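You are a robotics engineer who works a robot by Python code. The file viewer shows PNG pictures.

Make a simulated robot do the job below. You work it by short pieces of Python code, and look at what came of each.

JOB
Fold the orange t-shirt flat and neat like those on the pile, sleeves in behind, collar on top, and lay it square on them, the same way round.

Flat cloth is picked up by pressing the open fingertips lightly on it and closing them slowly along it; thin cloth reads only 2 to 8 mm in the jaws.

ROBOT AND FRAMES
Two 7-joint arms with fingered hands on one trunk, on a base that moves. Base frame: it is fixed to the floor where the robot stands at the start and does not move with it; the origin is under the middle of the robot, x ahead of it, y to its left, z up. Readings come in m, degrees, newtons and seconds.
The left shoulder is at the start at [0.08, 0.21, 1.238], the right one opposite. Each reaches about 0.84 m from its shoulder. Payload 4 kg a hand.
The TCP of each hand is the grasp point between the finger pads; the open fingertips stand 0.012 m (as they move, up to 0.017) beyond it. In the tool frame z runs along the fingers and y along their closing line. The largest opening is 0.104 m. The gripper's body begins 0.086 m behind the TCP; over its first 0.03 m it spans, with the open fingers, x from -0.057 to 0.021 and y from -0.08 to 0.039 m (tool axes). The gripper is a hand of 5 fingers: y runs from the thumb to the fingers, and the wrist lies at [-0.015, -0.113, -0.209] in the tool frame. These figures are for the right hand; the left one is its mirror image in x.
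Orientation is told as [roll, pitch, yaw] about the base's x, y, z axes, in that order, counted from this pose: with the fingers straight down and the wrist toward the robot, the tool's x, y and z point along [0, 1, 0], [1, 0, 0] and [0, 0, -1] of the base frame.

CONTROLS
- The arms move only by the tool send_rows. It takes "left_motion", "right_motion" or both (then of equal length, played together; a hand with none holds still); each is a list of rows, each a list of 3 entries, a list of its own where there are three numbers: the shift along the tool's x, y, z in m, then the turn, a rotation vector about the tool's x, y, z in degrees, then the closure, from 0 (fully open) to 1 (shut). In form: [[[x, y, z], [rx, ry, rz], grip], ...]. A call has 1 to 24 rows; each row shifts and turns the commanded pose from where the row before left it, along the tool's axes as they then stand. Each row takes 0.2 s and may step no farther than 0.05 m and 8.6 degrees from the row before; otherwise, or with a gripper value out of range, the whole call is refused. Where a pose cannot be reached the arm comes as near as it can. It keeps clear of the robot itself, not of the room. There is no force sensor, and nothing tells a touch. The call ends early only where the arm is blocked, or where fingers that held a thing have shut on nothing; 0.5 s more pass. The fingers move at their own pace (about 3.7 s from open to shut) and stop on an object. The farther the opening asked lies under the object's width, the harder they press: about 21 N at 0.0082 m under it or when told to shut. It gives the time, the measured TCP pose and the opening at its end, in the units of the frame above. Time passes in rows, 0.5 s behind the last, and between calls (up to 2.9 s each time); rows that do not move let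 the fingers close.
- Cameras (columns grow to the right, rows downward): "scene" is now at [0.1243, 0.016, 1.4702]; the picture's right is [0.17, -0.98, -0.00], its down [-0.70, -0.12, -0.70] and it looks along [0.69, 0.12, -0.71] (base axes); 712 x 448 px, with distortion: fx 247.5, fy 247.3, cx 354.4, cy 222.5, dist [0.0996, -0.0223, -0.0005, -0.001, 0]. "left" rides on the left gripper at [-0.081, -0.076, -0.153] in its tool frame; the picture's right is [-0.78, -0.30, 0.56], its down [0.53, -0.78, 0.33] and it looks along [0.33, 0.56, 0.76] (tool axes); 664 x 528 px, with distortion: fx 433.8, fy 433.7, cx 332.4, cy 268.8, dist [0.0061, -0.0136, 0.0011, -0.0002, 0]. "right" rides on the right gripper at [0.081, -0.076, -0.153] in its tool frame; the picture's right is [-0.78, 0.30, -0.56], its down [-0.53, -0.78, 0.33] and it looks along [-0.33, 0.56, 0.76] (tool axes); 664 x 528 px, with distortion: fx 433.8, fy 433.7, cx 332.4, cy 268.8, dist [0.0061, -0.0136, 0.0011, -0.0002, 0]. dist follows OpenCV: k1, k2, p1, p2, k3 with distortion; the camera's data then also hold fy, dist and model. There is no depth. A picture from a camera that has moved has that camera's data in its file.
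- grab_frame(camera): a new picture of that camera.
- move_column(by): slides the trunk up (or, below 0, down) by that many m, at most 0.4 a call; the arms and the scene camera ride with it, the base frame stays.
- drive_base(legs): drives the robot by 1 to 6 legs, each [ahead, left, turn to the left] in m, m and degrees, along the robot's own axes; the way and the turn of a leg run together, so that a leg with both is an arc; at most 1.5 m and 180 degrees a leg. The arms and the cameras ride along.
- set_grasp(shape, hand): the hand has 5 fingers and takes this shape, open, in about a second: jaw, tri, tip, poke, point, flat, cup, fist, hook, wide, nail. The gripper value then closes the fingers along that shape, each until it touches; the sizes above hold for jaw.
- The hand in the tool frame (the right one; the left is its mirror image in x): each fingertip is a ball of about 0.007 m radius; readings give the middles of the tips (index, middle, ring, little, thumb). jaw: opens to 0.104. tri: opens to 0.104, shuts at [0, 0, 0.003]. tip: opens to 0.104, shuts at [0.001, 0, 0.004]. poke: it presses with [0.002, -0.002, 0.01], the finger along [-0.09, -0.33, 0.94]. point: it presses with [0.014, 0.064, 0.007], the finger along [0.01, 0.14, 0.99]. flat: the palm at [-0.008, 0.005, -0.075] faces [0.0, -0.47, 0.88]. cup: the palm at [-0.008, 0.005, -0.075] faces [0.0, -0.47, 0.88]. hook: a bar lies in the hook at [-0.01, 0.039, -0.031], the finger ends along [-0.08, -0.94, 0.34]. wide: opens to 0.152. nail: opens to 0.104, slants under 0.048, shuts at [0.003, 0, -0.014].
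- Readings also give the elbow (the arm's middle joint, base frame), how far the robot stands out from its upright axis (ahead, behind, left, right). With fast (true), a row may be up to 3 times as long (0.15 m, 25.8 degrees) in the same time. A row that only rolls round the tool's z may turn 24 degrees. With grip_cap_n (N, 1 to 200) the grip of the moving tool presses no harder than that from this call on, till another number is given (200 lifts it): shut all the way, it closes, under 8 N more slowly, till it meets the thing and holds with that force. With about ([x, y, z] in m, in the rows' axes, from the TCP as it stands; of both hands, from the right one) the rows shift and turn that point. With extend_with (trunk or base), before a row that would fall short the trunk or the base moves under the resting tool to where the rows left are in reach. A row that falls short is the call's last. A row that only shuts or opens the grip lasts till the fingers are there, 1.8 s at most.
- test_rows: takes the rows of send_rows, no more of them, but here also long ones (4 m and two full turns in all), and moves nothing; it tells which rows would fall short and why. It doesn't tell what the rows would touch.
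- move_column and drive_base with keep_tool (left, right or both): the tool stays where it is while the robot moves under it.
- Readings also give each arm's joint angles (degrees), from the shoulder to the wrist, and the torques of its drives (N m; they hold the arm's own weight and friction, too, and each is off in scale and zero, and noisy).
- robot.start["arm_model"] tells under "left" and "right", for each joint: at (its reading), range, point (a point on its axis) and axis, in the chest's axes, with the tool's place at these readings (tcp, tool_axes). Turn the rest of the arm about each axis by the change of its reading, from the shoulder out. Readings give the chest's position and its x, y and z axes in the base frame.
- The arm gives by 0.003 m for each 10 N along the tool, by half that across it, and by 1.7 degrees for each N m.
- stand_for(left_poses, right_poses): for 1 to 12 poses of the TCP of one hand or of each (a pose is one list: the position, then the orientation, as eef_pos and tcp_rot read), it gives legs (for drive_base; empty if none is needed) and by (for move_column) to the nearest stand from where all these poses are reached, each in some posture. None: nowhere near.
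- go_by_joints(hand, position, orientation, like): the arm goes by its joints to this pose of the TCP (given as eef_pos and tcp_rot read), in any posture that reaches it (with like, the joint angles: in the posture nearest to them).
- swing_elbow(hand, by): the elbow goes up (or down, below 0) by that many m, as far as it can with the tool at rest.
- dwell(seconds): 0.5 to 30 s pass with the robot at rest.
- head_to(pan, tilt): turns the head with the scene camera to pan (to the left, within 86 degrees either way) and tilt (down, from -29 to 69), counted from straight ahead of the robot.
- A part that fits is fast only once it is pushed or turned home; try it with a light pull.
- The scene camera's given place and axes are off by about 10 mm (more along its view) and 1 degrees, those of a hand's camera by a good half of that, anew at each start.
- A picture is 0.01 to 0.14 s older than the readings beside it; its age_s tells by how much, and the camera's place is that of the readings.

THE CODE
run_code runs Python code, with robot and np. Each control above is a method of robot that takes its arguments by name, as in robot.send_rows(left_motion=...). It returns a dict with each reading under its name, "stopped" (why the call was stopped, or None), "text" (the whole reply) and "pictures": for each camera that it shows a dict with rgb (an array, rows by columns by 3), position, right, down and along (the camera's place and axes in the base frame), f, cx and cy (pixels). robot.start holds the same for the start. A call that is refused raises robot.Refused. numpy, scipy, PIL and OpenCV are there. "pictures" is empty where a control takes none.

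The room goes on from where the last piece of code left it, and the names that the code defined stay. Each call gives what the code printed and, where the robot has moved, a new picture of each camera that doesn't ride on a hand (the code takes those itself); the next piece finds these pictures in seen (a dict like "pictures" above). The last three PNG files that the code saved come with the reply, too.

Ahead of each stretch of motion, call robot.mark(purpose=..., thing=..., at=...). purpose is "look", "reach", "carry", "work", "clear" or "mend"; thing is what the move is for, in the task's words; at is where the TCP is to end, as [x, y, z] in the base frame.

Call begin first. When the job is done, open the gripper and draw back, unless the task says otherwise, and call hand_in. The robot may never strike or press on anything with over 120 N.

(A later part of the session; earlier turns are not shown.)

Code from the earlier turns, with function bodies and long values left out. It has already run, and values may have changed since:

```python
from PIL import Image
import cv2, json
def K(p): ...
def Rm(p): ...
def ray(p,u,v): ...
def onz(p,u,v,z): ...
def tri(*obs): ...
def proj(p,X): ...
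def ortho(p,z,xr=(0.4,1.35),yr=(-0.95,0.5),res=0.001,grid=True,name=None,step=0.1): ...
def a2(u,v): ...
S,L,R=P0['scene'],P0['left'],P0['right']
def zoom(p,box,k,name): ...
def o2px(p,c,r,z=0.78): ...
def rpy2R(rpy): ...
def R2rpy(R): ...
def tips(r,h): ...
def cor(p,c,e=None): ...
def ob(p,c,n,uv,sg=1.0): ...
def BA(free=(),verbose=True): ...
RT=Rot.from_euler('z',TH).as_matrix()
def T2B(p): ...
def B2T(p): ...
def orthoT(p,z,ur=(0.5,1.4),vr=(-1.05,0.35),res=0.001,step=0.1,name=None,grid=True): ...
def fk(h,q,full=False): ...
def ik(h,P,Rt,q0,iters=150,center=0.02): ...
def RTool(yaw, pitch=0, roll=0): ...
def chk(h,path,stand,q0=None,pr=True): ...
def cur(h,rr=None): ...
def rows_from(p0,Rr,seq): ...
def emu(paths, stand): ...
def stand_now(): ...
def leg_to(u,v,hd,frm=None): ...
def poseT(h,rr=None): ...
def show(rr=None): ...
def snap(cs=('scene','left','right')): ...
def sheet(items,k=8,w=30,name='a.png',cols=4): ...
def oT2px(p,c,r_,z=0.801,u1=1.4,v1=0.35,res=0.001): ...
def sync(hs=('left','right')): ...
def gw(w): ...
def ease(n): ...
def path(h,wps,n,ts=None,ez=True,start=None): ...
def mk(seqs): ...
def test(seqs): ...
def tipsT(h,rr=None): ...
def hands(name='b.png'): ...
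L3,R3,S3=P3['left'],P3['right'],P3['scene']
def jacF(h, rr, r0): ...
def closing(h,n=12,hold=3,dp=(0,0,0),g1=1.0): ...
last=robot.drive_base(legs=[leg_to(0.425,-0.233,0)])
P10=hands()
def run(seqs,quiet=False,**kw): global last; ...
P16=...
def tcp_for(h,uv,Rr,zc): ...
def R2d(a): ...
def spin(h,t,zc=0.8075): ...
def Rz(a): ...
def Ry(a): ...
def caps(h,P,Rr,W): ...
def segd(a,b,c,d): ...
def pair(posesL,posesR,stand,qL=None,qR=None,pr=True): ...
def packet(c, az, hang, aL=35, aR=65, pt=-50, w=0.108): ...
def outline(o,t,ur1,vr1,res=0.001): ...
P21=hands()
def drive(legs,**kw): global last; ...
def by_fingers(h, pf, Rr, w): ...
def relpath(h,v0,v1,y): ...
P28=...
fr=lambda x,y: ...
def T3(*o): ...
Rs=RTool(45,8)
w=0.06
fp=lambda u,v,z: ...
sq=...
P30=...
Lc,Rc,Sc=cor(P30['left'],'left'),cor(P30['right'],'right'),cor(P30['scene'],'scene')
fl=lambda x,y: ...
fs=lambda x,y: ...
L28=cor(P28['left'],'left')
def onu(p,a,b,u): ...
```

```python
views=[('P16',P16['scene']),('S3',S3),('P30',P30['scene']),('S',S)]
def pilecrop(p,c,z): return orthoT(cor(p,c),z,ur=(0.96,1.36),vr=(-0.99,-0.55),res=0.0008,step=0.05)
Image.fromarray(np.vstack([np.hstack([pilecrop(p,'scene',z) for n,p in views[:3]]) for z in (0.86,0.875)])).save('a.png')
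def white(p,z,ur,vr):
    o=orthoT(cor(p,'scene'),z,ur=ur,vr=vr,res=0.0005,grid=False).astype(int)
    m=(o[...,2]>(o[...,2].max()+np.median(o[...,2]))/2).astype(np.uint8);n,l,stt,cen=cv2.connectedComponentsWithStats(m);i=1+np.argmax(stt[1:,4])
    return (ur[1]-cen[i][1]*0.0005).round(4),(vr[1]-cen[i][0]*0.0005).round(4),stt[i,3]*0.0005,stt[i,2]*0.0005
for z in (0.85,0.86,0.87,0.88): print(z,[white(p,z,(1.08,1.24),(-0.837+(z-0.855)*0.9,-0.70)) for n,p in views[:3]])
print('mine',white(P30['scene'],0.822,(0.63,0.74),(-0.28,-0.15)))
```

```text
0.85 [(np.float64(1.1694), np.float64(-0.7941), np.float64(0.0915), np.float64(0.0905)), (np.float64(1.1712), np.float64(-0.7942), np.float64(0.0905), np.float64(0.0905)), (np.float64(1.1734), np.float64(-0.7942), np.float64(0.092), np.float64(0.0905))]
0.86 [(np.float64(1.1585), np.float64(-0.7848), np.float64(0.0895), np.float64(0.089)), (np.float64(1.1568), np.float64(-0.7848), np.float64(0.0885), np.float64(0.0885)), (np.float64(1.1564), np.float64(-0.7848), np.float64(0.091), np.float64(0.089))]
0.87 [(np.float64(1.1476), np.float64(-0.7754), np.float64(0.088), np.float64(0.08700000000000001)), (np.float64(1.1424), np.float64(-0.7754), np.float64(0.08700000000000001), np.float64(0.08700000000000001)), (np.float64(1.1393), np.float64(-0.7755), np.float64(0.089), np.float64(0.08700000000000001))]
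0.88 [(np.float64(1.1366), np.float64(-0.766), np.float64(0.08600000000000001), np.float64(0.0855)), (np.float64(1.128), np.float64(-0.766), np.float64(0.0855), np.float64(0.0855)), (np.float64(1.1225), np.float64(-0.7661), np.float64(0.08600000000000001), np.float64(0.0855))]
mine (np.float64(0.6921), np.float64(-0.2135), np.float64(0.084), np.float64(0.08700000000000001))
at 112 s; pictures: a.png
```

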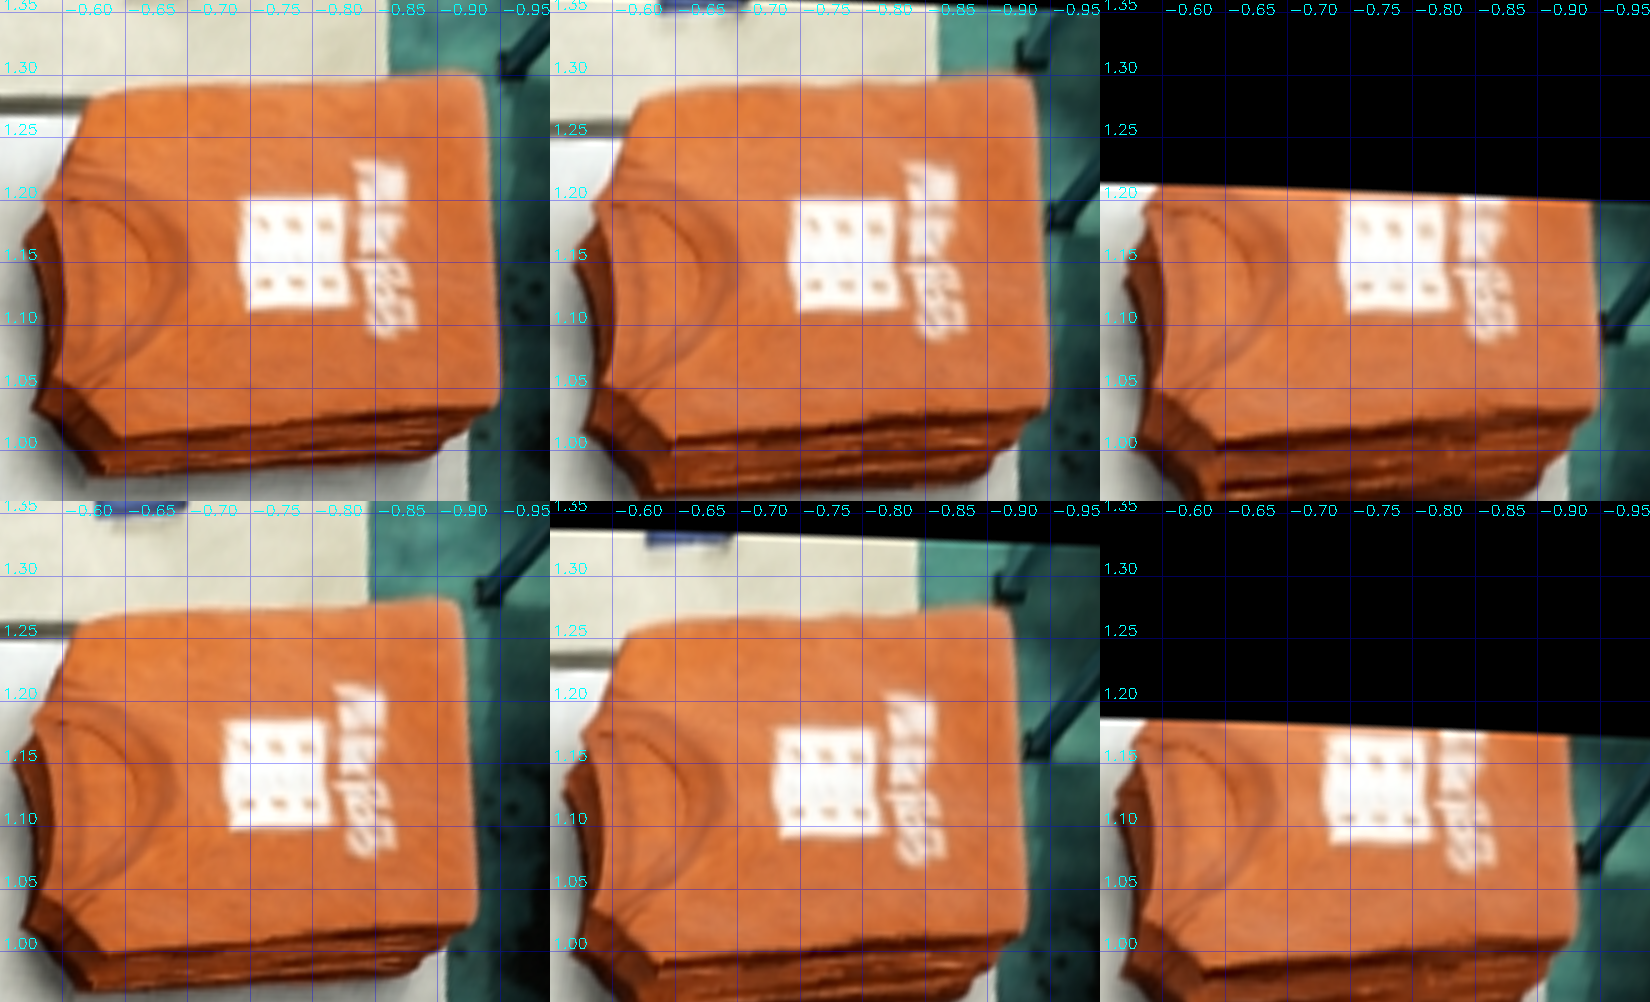

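```python
import time as _t
def wrist(h,P,Rr): return np.array(P)+Rr@np.array([-0.015 if h=='right' else 0.015,-0.113,-0.209])
def shoulder(h,st):
    return np.array([st[0],st[1],st[3]])+Rz(st[2])@np.array([0.0767,0.21 if h=='left' else -0.21,0])
AZ=-86.6
def grips(c,w=0.107): c=np.array(c,float);return c+Rz(AZ)@[0,w,0],c-Rz(AZ)@[0,w,0]
CS=[1.168,-0.945,1.14];CE=[1.152,-0.672,0.878]
def evalp(c,st,yl,pl,yr,pr):
    PL_,PR_=grips(c);RL,RR=RTool(yl,pl),RTool(yr,pr);out=[];cs=[]
    for h,P,Rr in (('left',PL_,RL),('right',PR_,RR)):
        w=wrist(h,P,Rr);s_=shoulder(h,st);d=np.linalg.norm(w-s_);out.append(d)
        n=(w-s_)/d;side=np.cross([0,0,1],n)*(1 if h=='left' else -1);side/=np.linalg.norm(side);dn=np.cross(n,np.cross(n,[0,0,1]));dn/=np.linalg.norm(dn)
        e=(w+s_)/2+np.sqrt(max(0.3007**2-d*d/4,0))*(0.7*side+0.7*dn)
        W=np.zeros((7,3));W[1]=s_;W[3]=e;W[5]=w;W[6]=w+Rr@np.array([0,0.042,0.056]);cs.append(caps(h,P,Rr,W))
    g_=min((segd(x[0],x[1],y[0],y[1])-x[2]-y[2],x[3],y[3]) for x in cs[0] for y in cs[1])
    return round(out[0],3),round(out[1],3),round(g_[0],3),g_[1:]
for hd in (-15,-25,-35):
  for zc in (1.10,1.15):
    st=(0.43,-0.67,hd,zc)
    print(st,'start',evalp(CS,st,-35,-35,0,-35),evalp(CS,st,-45,-40,-10,-40),'end',evalp(CE,st,-50,-40,0,-45),evalp(CE,st,-45,-35,10,-40))
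```

```text
(0.43, -0.67, -15, 1.1) start (np.float64(0.653), np.float64(0.431), np.float64(0.016), ('cam', 'fing')) (np.float64(0.651), np.float64(0.413), np.float64(0.044), ('cam', 'fing')) end (np.float64(0.586), np.float64(0.446), np.float64(0.063), ('cam', 'fing')) (np.float64(0.573), np.float64(0.435), np.float64(0.05), ('cam', 'fing'))
(0.43, -0.67, -15, 1.15) start (np.float64(0.643), np.float64(0.417), np.float64(0.016), ('cam', 'fing')) (np.float64(0.643), np.float64(0.4), np.float64(0.044), ('cam', 'fing')) end (np.float64(0.599), np.float64(0.465), np.float64(0.063), ('cam', 'fing')) (np.float64(0.585), np.float64(0.453), np.float64(0.05), ('cam', 'fing'))
(0.43, -0.67, -25, 1.1) start (np.float64(0.615), np.float64(0.468), np.float64(0.016), ('cam', 'fing')) (np.float64(0.613), np.float64(0.45), np.float64(0.044), ('cam', 'fing')) end (np.float64(0.557), np.float64(0.478), np.float64(0.063), ('cam', 'fing')) (np.float64(0.543), np.float64(0.469), np.float64(0.05), ('cam', 'fing'))
(0.43, -0.67, -25, 1.15) start (np.float64(0.605), np.float64(0.454), np.float64(0.016), ('cam', 'fing')) (np.float64(0.605), np.float64(0.439), np.float64(0.044), ('cam', 'fing')) end (np.float64(0.571), np.float64(0.497), np.float64(0.063), ('cam', 'fing')) (np.float64(0.556), np.float64(0.486), np.float64(0.05), ('cam', 'fing'))
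(0.43, -0.67, -35, 1.1) start (np.float64(0.58), np.float64(0.505), np.float64(0.016), ('cam', 'fing')) (np.float64(0.579), np.float64(0.487), np.float64(0.044), ('cam', 'fing')) end (np.float64(0.535), np.float64(0.509), np.float64(0.063), ('cam', 'fing')) (np.float64(0.52), np.float64(0.502), np.float64(0.05), ('cam', 'fing'))
(0.43, -0.67, -35, 1.15) start (np.float64(0.57), np.float64(0.493), np.float64(0.016), ('cam', 'fing')) (np.float64(0.57), np.float64(0.477), np.float64(0.044), ('cam', 'fing')) end (np.float64(0.55), np.float64(0.526), np.float64(0.063), ('cam', 'fing')) (np.float64(0.534), np.float64(0.517), np.float64(0.05), ('cam', 'fing'))
at 112 s; pictures: none, as the robot has not moved
```

```python
def by_thumb(h,pt,Rr,w): return np.array(pt)-Rr@np.array([0,-(w/2+0.0075),0.003])
def fing(h,P,Rr,w): return P+Rr@np.array([-0.003*(1 if h=='right' else -1),w/2+0.007,0.004])
aL,aR=18,48
def scoop(h):
    a,v=(aL,-0.108) if h=='left' else (aR,-0.322)
    out=[]
    for pt,p,w in [([0.49,v-0.06*np.tan(np.radians(a)),0.74],-62,0.10),([0.555,v,0.745],-65,0.10),([0.548,v,0.785],-55,0.05),([0.545,v,0.80],-48,0.01)]:
        Rr=RTool(a,p);out.append((by_thumb(h,pt,Rr,w),Rr))
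    return out
def rel2T(st,p): return np.array([st[0],st[1],0])+Rz(st[2])@np.array(p)
PS=(0.43,-0.67,-37,1.15)
for st in [(0.072,-0.235,0,1.15),(0.05,-0.33,10,1.15)]:
    d=st[2]-PS[2];f=lambda P:rel2T(st,Rz(-PS[2])@(P-[PS[0],PS[1],0]))
    gl,gr=grips(CS)
    Ls=[poseT('left')]+scoop('left')+[([0.58,-0.108,0.92],RTool(aL,-42)),([0.68,-0.06,1.1],RTool(10,-36)),(f(gl)+[0,0,0.03],RTool(-45+d,-36))]
    Rs_=[poseT('right')]+scoop('right')+[([0.58,-0.32,0.92],RTool(aR,-42)),([0.62,-0.26,1.1],RTool(aR-8,-36)),(f(gr)+[0,0,0.03],RTool(-8+d,-36))]
    print(st);pair(Ls,Rs_,st,last['left_joint angles'],last['right_joint angles'])
    print(emu({'left':Ls[1:],'right':Rs_[1:]},st)['text'].split('left fingertips')[0])
```

```text
(0.072, -0.235, 0, 1.15)
L [ 0.48 -0.04  0.84] e0.000 r0.219 [ 32. -15. -19. 130.  16. -68. -25.] ez 0.86 | R e0.000 r0.292 [ 41.  17. -62. 114.  25. -93. -14.] ez 0.86 | gap 0.138 cam cam
L [ 0.51 -0.12  0.79] e0.000 r0.414 [ 51. -39. -45.  85.   1.  44. -28.] ez 0.92 | R e0.000 r0.431 [  62.   -8.  -28.   81.   97.  -84. -108.] ez 0.86 | gap 0.113 fore upper
L [ 0.58 -0.1   0.8 ] e0.000 r0.437 [ 62. -28. -58.  79.   6.  42. -30.] ez 0.89 | R e0.000 r0.459 [  56.    1.  -47.   73.  114.  -63. -116.] ez 0.85 | gap 0.083 cam cam
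L [ 0.56 -0.1   0.81] e0.000 r0.386 [ 60. -35. -55.  93.  14.  26. -41.] ez 0.91 | R e0.000 r0.410 [ 56.  -4. -42.  86.  93. -62. -98.] ez 0.85 | gap 0.084 cam cam
L [ 0.55 -0.11  0.81] e0.000 r0.362 [ 60. -40. -54.  98.  24.  18. -55.] ez 0.93 | R e0.000 r0.386 [ 53.  -5. -38.  92.  82. -63. -89.] ez 0.85 | gap 0.086 cam cam
L [ 0.58 -0.11  0.92] e0.000 r0.295 [ 74. -43. -79. 114. -68. -23.  25.] ez 0.93 | R e0.000 r0.333 [ 47.  14. -43. 105.  69. -60. -52.] ez 0.86 | gap 0.085 cam cam
L [ 0.68 -0.06  1.1 ] e0.139 r0.303 [ 104.  -63. -114.  112.  -38.  -56.  -38.] ez 1.01 | R e0.000 r0.323 [ 26.  55. -41. 107.  47. -67.   6.] ez 0.97 | gap 0.059 fore cam
L [0.91 0.06 1.17] e0.609 r0.314 [ 104.  -63. -108.  109.  -11. -112.  -98.] ez 1.01 | R e0.000 r0.500 [-11.  81. -41.  60.  23. -57.  25.] ez 1.09 | gap 0.040 wrist fore
every row is in reach

(0.05, -0.33, 10, 1.15)
L [ 0.48 -0.04  0.84] e0.000 r0.289 [ 32.   4. -16. 115.  29. -75. -31.] ez 0.85 | R e0.000 r0.307 [ 31.  20. -60. 111.  19. -91.   2.] ez 0.87 | gap 0.138 cam cam
L [ 0.51 -0.12  0.79] e0.000 r0.414 [ 23. -18. -35.  85.  30.  36. -39.] ez 0.87 | R e0.000 r0.411 [  50.  -16.  -21.   86.  101.  -71. -113.] ez 0.87 | gap 0.128 cam cam
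L [ 0.58 -0.1   0.8 ] e0.000 r0.450 [ 28.  -4. -45.  76.  41.  39. -43.] ez 0.85 | R e0.000 r0.450 [  56.   -4.  -48.   76.  117.  -52. -122.] ez 0.85 | gap 0.083 cam cam
L [ 0.56 -0.1   0.81] e0.000 r0.398 [ 37. -10. -50.  89.  60.  23. -67.] ez 0.86 | R e0.000 r0.399 [  50.   -8.  -40.   89.   94.  -48. -101.] ez 0.86 | gap 0.084 cam cam
L [ 0.55 -0.11  0.81] e0.000 r0.373 [ 53. -18. -58.  96.  80.  13. -94.] ez 0.87 | R e0.000 r0.374 [ 47.  -9. -36.  95.  80. -48. -88.] ez 0.86 | gap 0.086 cam cam
L [ 0.58 -0.11  0.92] e0.000 r0.316 [  39.   16.  -69.  109.  140.   56. -129.] ez 0.86 | R e0.000 r0.318 [ 42.  10. -41. 108.  55. -51. -43.] ez 0.85 | gap 0.085 cam cam
L [ 0.68 -0.06  1.1 ] e0.039 r0.378 [  -7.   50.    0.   95.  161.   72. -169.] ez 0.94 | R e0.000 r0.328 [ 19.  54. -38. 106.  31. -71.  13.] ez 0.96 | gap 0.075 cam palm
L [0.82 0.1  1.17] e0.034 r0.598 [  10.  102.   44.    5.  161.   39. -169.] ez 1.20 | R e0.000 r0.500 [-12.  80. -38.  60.  21. -58.  23.] ez 1.08 | gap 0.044 cam fing
every row is in reach
at 112 s; pictures: scene
```

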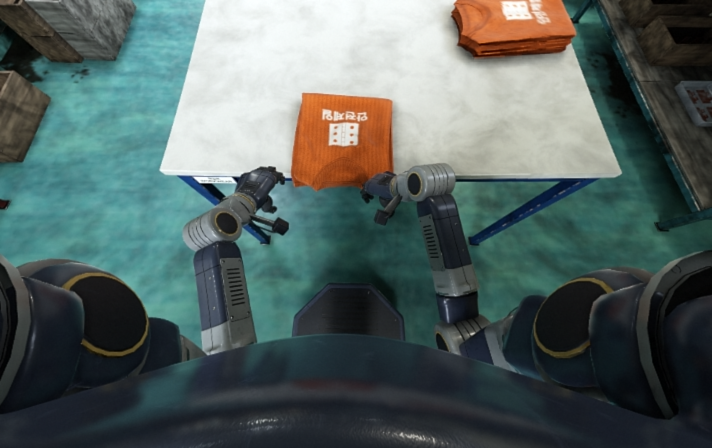

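```python
robot.mark(purpose="reach",thing="folded orange t-shirt, collar end at the table edge",at=list(T2B([0.555,-0.108,0.80])))
last=robot.move_column(by=-0.09,keep_tool='both');show();sync()
aL,aR=15,45
def thumbpose(h,u,z,p,w,dv=0):
    a,v=(aL,-0.106) if h=='left' else (aR,-0.324)
    Rr=RTool(a,p);return (by_thumb(h,[u,v+dv,z],Rr,w),Rr,gw(w))
sq={'left':path('left',[thumbpose('left',0.465,0.765,-55,0.075,0.02),thumbpose('left',0.50,0.748,-78,0.08,-0.005)],14,[0.62,1]),
    'right':path('right',[thumbpose('right',0.455,0.76,-52,0.075,-0.04),thumbpose('right',0.50,0.748,-78,0.08,-0.035)],14,[0.68,1])}
ok=test(sq)
r_=pair([x[:2] for x in sq['left'][::2]+sq['left'][-1:]],[x[:2] for x in sq['right'][::2]+sq['right'][-1:]],stand_now(),last['left_joint angles'],last['right_joint angles'])
for h in sq: print([fing(h,x[0],x[1],0.075).round(3).tolist() for x in sq[h][::3]])
```

```text
t 114.3 stopped None stand [ 0.072 -0.235 -0.3    1.149]
left [ 0.4754 -0.0408  0.8401] [  0.1 -15.  -10. ] w 0.0577 q [31.9, -15.8, -19.0, 130.6, 15.9, -67.9, -24.9] tau [-0.01, 1.49, 0.31, 6.21, 0.26, 1.02, 0.07] elb [ 0.06 -0.07  0.87]
right [ 0.4575 -0.3141  0.8098] [-0.1  7.8 45.2] w 0.0595 q [30.0, 12.8, -48.4, 114.8, 21.8, -95.3, -18.3] tau [0.19, 5.93, 1.06, 3.68, -0.08, 0.45, -0.02] elb [ 0.19 -0.48  0.85]
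left_motion 14 max step 0.0088 7.66
right_motion 14 max step 0.0083 8.91
every row is in reach

L [ 0.48 -0.04  0.84] e0.000 r0.217 [ 31. -18. -19. 130.  15. -64. -25.] ez 0.87 | R e0.000 r0.287 [ 41.  13. -58. 115.  24. -92. -19.] ez 0.85 | gap 0.140 cam cam
L [ 0.48 -0.05  0.83] e0.000 r0.223 [ 29. -28. -19. 129.  13. -45. -27.] ez 0.89 | R e0.000 r0.272 [ 49.  -2. -54. 119.  24. -85. -36.] ez 0.85 | gap 0.146 cam cam
L [ 0.48 -0.06  0.82] e0.000 r0.253 [ 27. -38. -21. 123.   8. -17. -25.] ez 0.92 | R e0.000 r0.274 [ 50. -16. -37. 118.  39. -77. -61.] ez 0.86 | gap 0.150 cam cam
L [ 0.48 -0.07  0.81] e0.000 r0.311 [ 32. -42. -28. 110.   9.  13. -28.] ez 0.94 | R e0.000 r0.311 [ 48. -20. -22. 110.  65. -74. -84.] ez 0.87 | gap 0.133 fore upper
L [ 0.49 -0.09  0.8 ] e0.000 r0.373 [ 31. -37. -32.  96.  13.  38. -31.] ez 0.92 | R e0.000 r0.370 [  45.  -19.  -13.   96.   89.  -77. -102.] ez 0.87 | gap 0.137 fore upper
L [ 0.5 -0.1  0.8] e0.000 r0.422 [ 30. -30. -35.  83.  13.  54. -29.] ez 0.90 | R e0.000 r0.427 [  43.  -13.  -13.   82.  106.  -81. -114.] ez 0.86 | gap 0.131 cam cam
L [ 0.51 -0.11  0.8 ] e0.000 r0.453 [ 31. -24. -40.  75.  14.  64. -29.] ez 0.88 | R e0.000 r0.467 [  46.   -8.  -19.   70.  116.  -85. -122.] ez 0.86 | gap 0.122 cam cam
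L [ 0.51 -0.11  0.8 ] e0.000 r0.461 [ 31. -23. -41.  72.  15.  66. -29.] ez 0.88 | R e0.000 r0.477 [  48.   -7.  -22.   67.  118.  -86. -124.] ez 0.85 | gap 0.119 cam cam
[[0.519, -0.046, 0.847], [0.518, -0.052, 0.842], [0.516, -0.064, 0.838], [0.515, -0.084, 0.837], [0.518, -0.1, 0.838]]
[[0.491, -0.287, 0.801], [0.493, -0.297, 0.809], [0.496, -0.315, 0.823], [0.5, -0.334, 0.833], [0.514, -0.345, 0.837]]
at 114 s; pictures: scene
```

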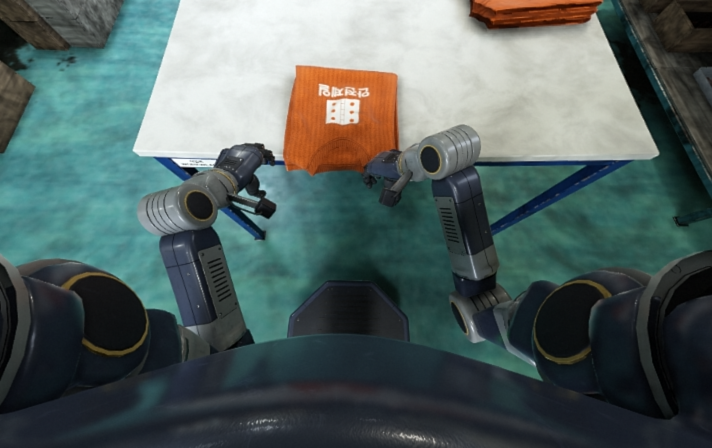

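```python
sq={'left':path('left',[thumbpose('left',0.465,0.765,-55,0.075,0.02),thumbpose('left',0.50,0.748,-78,0.08,-0.005)],17,[0.62,1]),
    'right':path('right',[thumbpose('right',0.455,0.76,-52,0.075,-0.04),thumbpose('right',0.50,0.748,-78,0.08,-0.035)],17,[0.68,1])}
if test(sq):
    run(sq);P31=hands()
    for h in sq: print(tipsT(h).round(4)[[0,1,2,4]])
    zoom(P31['scene'],(250,50,450,230),5,'a.png')
```

```text
left_motion 17 max step 0.0072 6.34
right_motion 17 max step 0.0068 7.38
every row is in reach

t 120.6 stopped None stand [ 0.072 -0.235 -0.3    1.147]
left [ 0.5066 -0.1092  0.7943] [  0.1 -78.1  14.8] w 0.0775 q [-22.7, -13.7, -14.5, 73.1, -134.8, -75.7, 133.7] tau [0.03, 3.24, 0.23, 6.1, -0.96, -0.94, 0.11] elb [0.07 0.02 0.86]
right [ 0.5052 -0.3545  0.794 ] [ -0.3 -77.8  45.2] w 0.0773 q [55.4, -7.5, -27.4, 68.4, 116.5, -87.0, -123.2] tau [-0.37, 2.23, -0.03, 5.13, 0.52, -0.48, 0.13] elb [ 0.11 -0.4   0.85]
left meas-cmd mm [-0.1  0.  -0.8] deg [ 0.  -0.1 -0.1] w 0.0775
right meas-cmd mm [ 0.3 -0.4 -1.1] deg [-0.2  0.1 -0.1] w 0.0773
[[ 0.5203 -0.112   0.8402]
 [ 0.517  -0.0947  0.8392]
 [ 0.5093 -0.079   0.8402]
 [ 0.4998 -0.1113  0.7468]]
[[ 0.5108 -0.3404  0.8384]
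 [ 0.5225 -0.3532  0.8388]
 [ 0.5316 -0.3678  0.8402]
 [ 0.5    -0.3598  0.7458]]
at 121 s; pictures: scene, b.png, a.png
```

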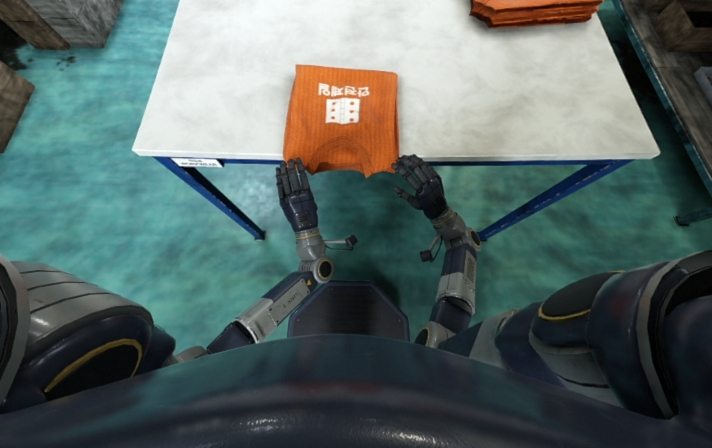

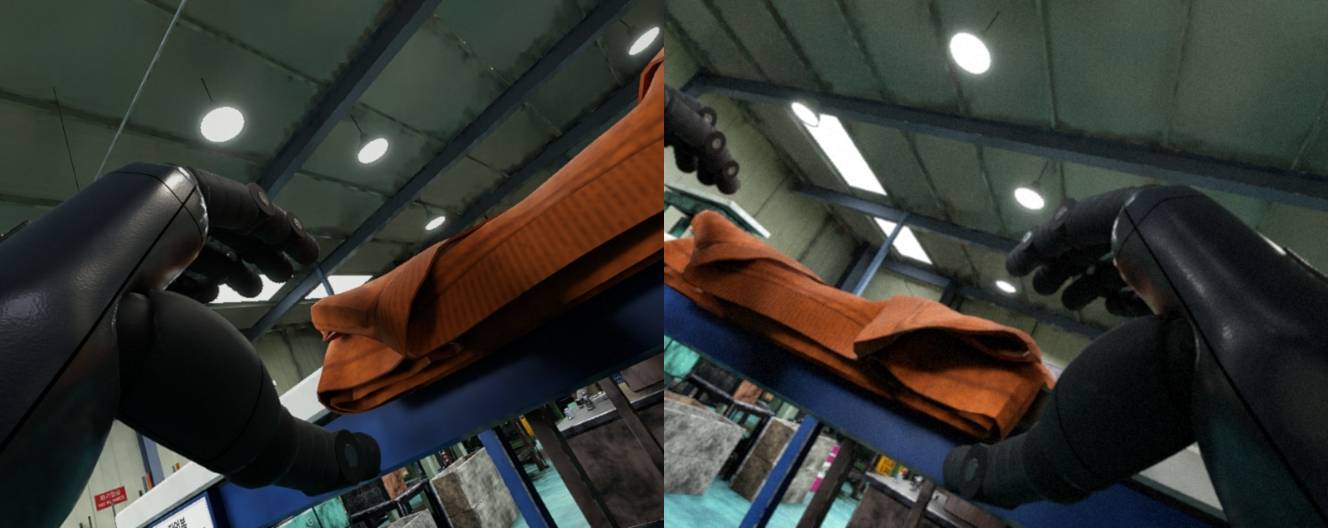

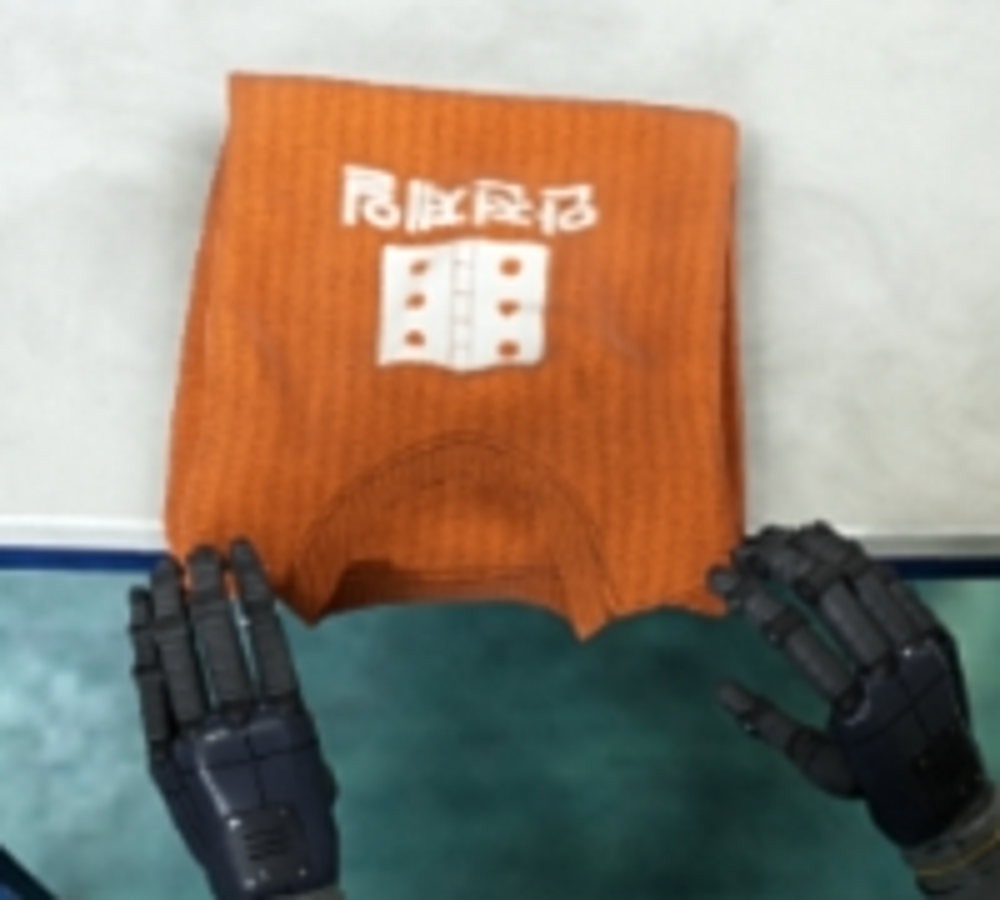

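```python
zoom(P31['left'],(260,200,660,510),4,'a.png');zoom(P31['right'],(0,200,420,510),4,'b.png')
Lc,Rc,Sc=cor(P31['left'],'left'),cor(P31['right'],'right'),cor(P31['scene'],'scene')
def orthoU(p,u,vr=(-0.42,-0.02),zr=(0.71,0.85),res=0.0003):
    vs=np.arange(vr[1],vr[0],-res);zs=np.arange(zr[1],zr[0],-res);V,Z=np.meshgrid(vs,zs)
    X=np.stack([np.full(V.size,u),V.ravel(),Z.ravel()],1)@RT.T
    uv=proj(p,X).astype(np.float32);o=cv2.remap(np.ascontiguousarray(p['rgb']),uv[:,0].reshape(V.shape),uv[:,1].reshape(V.shape),cv2.INTER_CUBIC)
    o=(255*(o/255.)**0.7).astype(np.uint8)
    for z in np.arange(0.72,zr[1],0.02): r_=int((zr[1]-z)/res);cv2.line(o,(0,r_),(o.shape[1],r_),(0,255,255),1);cv2.putText(o,'%.2f'%z,(2,r_-2),0,0.45,(0,255,255),1)
    for v in np.arange(-0.4,vr[1],0.05): c=int((vr[1]-v)/res);cv2.line(o,(c,0),(c,o.shape[0]),(0,255,255),1);cv2.putText(o,'%.2f'%v,(c+2,12),0,0.45,(0,255,255),1)
    return o
Image.fromarray(np.vstack([orthoU(Lc,0.545),orthoU(Rc,0.545)])).save('c.png')
print(B2T(Lc['position']),B2T(Rc['position']))
print('edge from scene',B2T(onz(Sc,250+60/5,50+521/5,0.802)),B2T(onz(Sc,250+900/5,50+538/5,0.802)))
```

```text
[ 0.37733176 -0.22542673  0.74885294] [ 0.33361384 -0.4117922   0.75135876]
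edge from scene [ 0.56171419 -0.01107729  0.802     ] [ 0.55874305 -0.44283496  0.802     ]
at 121 s; pictures: a.png, b.png, c.png
```

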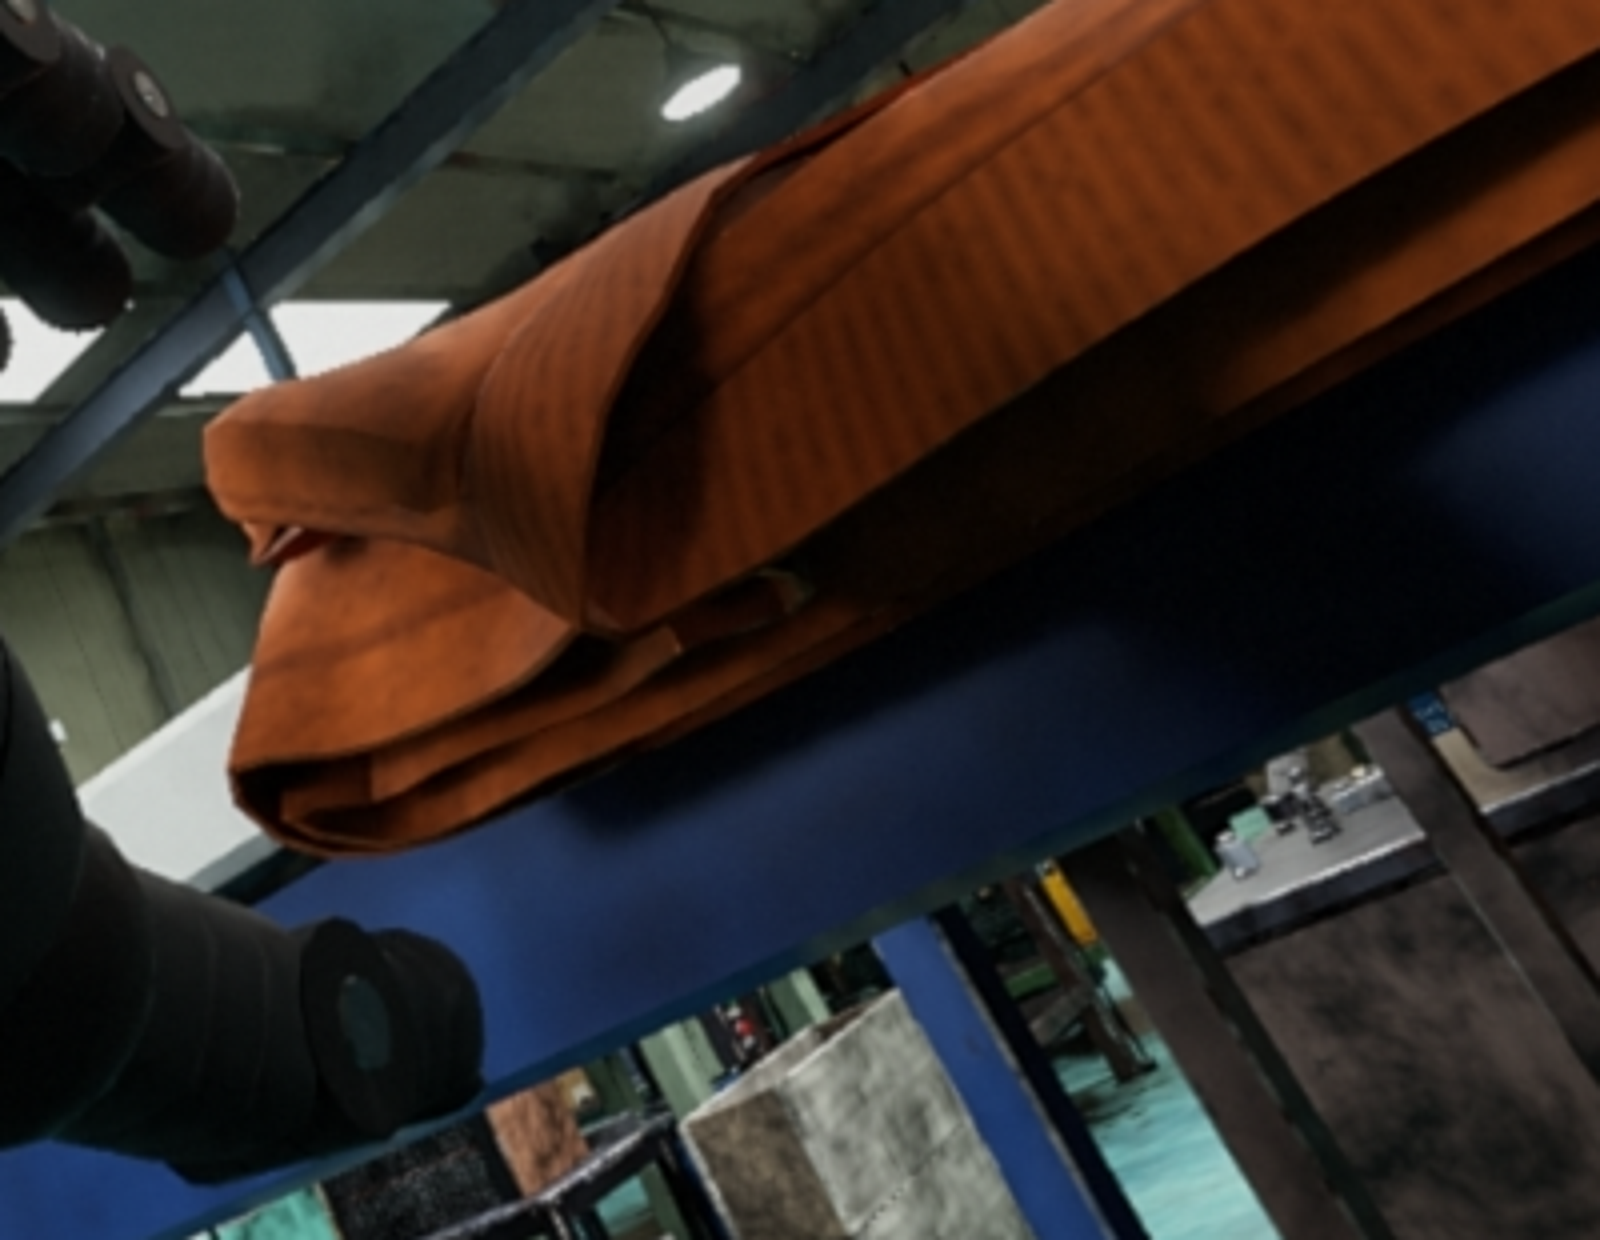

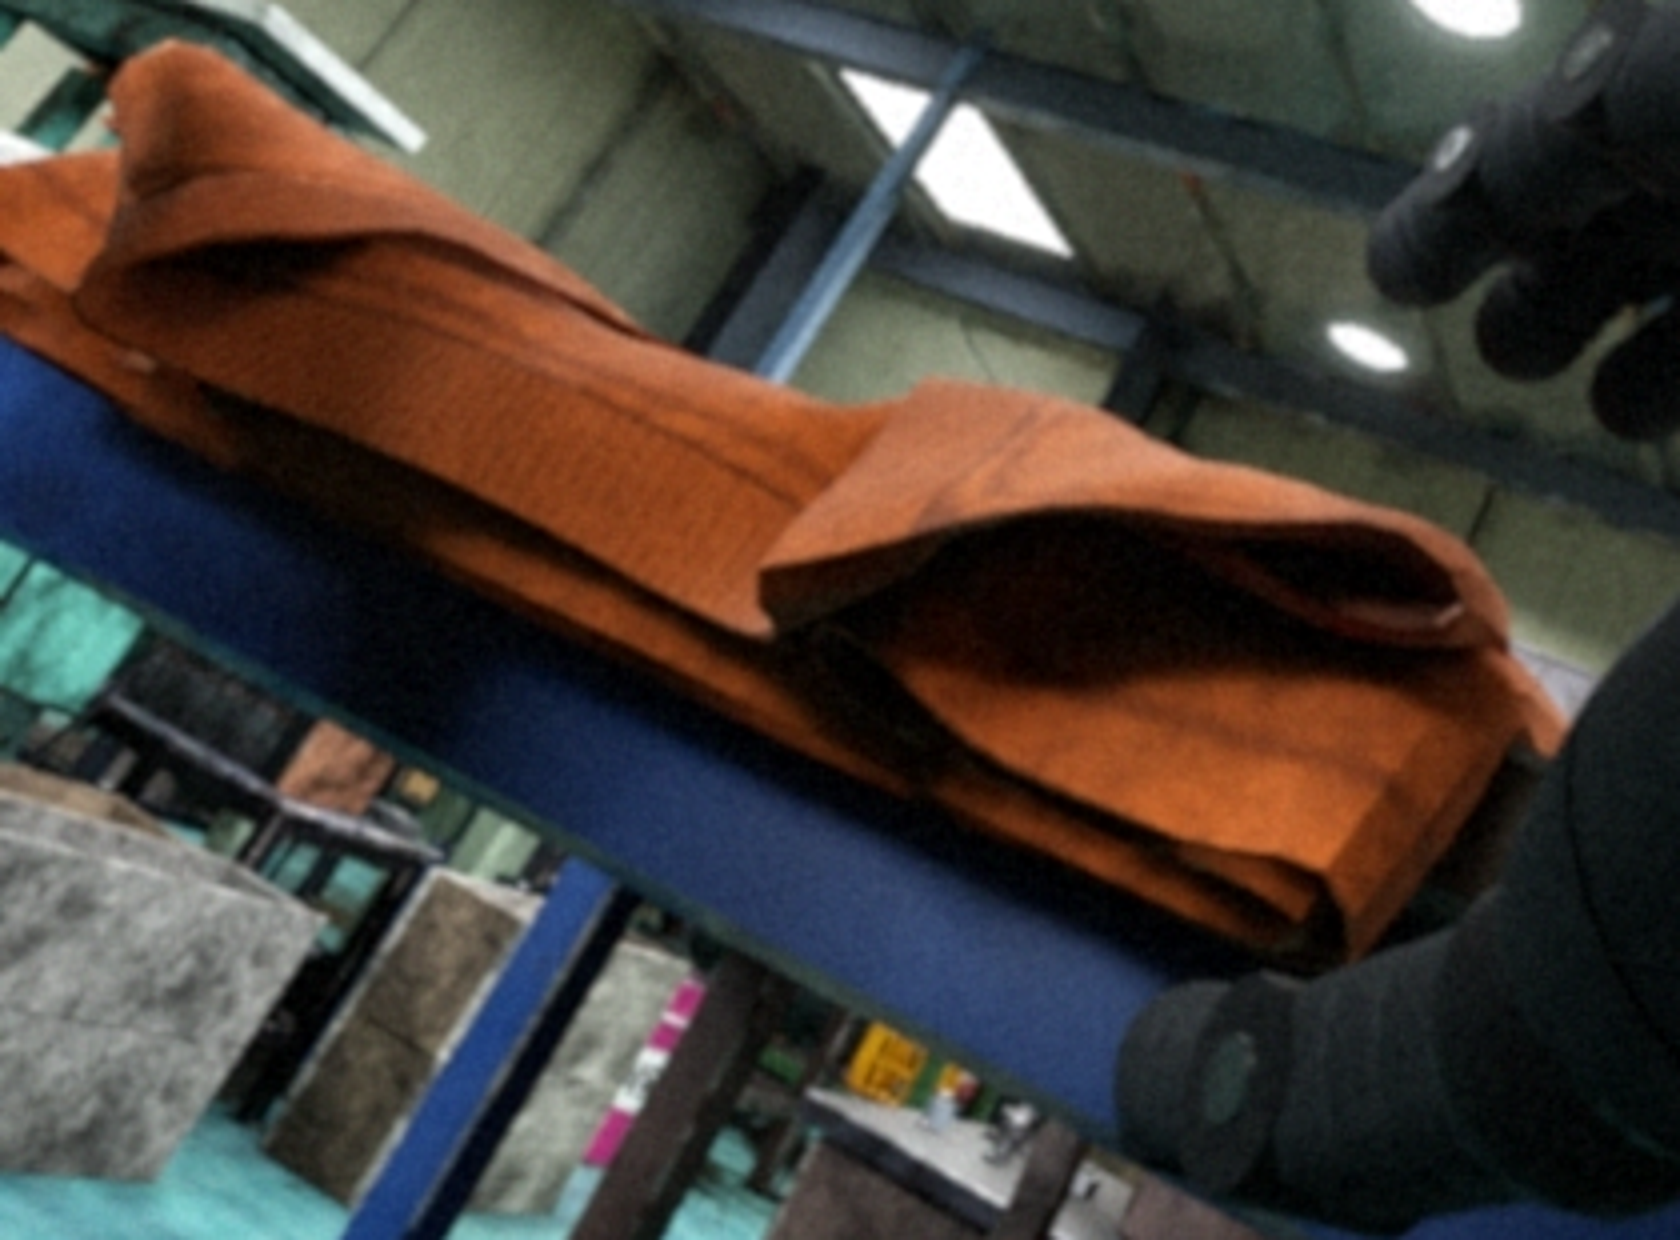

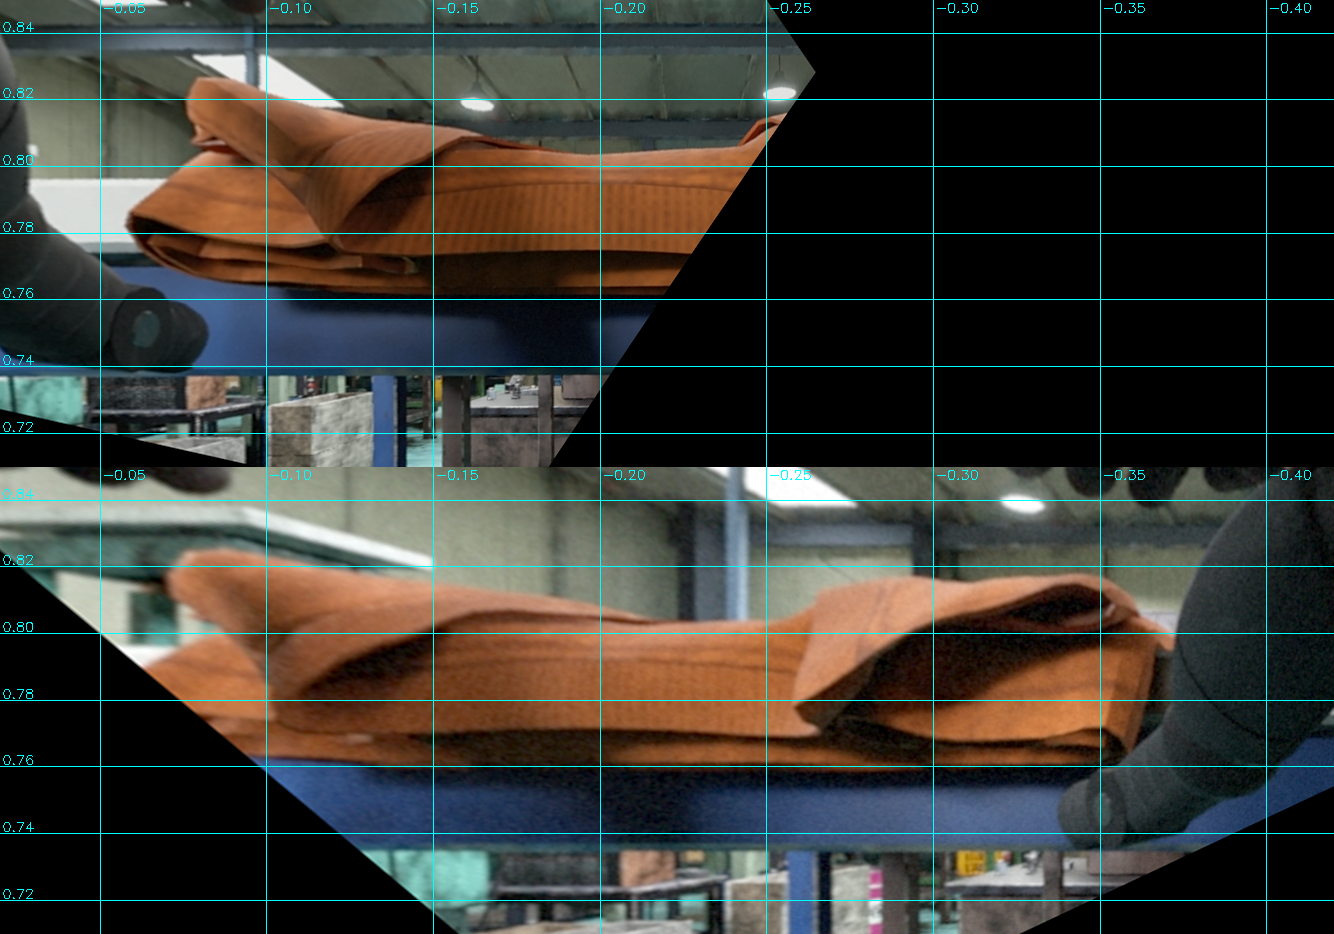

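```python
def scoopseq(h):
    dv=0 if h=='left' else 0.0
    W=[thumbpose(h,0.535,0.743,-78,0.08,-0.002 if h=='left' else -0.018),thumbpose(h,0.562,0.744,-78,0.08),thumbpose(h,0.561,0.760,-75,0.072),
       thumbpose(h,0.547,0.775,-65,0.058),thumbpose(h,0.540,0.790,-55,0.046),thumbpose(h,0.543,0.797,-48,0.040)]
    return path(h,W,22,[0.15,0.3,0.45,0.65,0.85,1],ez=False)
sq={h:scoopseq(h) for h in ['left','right']}
for h in sq: print([fing(h,x[0],x[1],(1-x[2])*0.104).round(3).tolist() for x in sq[h][::3]])
if test(sq):
    run(sq);P32=hands()
    for h in sq: print(tipsT(h).round(4)[[0,1,2,4]])
    zoom(P32['scene'],(250,50,450,230),5,'a.png')
    Image.fromarray(np.hstack([np.array(Image.fromarray((255*(P32[h]['rgb']/255.)**0.7).astype(np.uint8)).crop((190,220,490,480)).resize((900,780),Image.BICUBIC)) for h in sq])).save('c.png')
```

```text
[[0.531, -0.102, 0.838], [0.561, -0.099, 0.835], [0.581, -0.098, 0.836], [0.583, -0.097, 0.843], [0.579, -0.095, 0.841], [0.575, -0.094, 0.84], [0.574, -0.094, 0.839], [0.578, -0.093, 0.837]]
[[0.528, -0.341, 0.838], [0.559, -0.325, 0.835], [0.579, -0.311, 0.836], [0.58, -0.309, 0.843], [0.574, -0.305, 0.841], [0.569, -0.302, 0.84], [0.567, -0.301, 0.839], [0.571, -0.3, 0.837]]
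left_motion 22 max step 0.0118 2.27
right_motion 22 max step 0.0127 2.27
every row is in reach

t 125.4 stopped None stand [ 0.072 -0.235 -0.3    1.147]
left [ 0.5589 -0.1017  0.8196] [  0.  -48.1  14.9] w 0.04 q [-13.4, -13.0, -16.5, 101.8, -87.6, -44.9, 86.2] tau [0.23, 3.39, 0.26, 7.29, -1.25, -0.06, 0.15] elb [0.07 0.   0.86]
right [ 0.5553 -0.3131  0.8181] [ -0.1 -48.   44.9] w 0.0393 q [45.6, -5.7, -33.1, 95.6, 80.6, -58.1, -86.1] tau [-0.49, 3.76, -0.15, 5.54, 0.77, 0.0, -0.01] elb [ 0.11 -0.42  0.85]
left meas-cmd mm [0.3 0.2 0.2] deg [ 0.  -0.1 -0.1] w 0.04
right meas-cmd mm [ 0.8 -0.6 -1.3] deg [-0.  -0.  -0.2] w 0.0393
[[ 0.5806 -0.1017  0.8348]
 [ 0.5766 -0.0852  0.8366]
 [ 0.5704 -0.07    0.8403]
 [ 0.5432 -0.1062  0.7973]]
[[ 0.5656 -0.2939  0.8346]
 [ 0.5783 -0.3066  0.8356]
 [ 0.5875 -0.3204  0.8382]
 [ 0.5435 -0.3245  0.7964]]
at 125 s; pictures: scene, b.png, a.png, c.png
```

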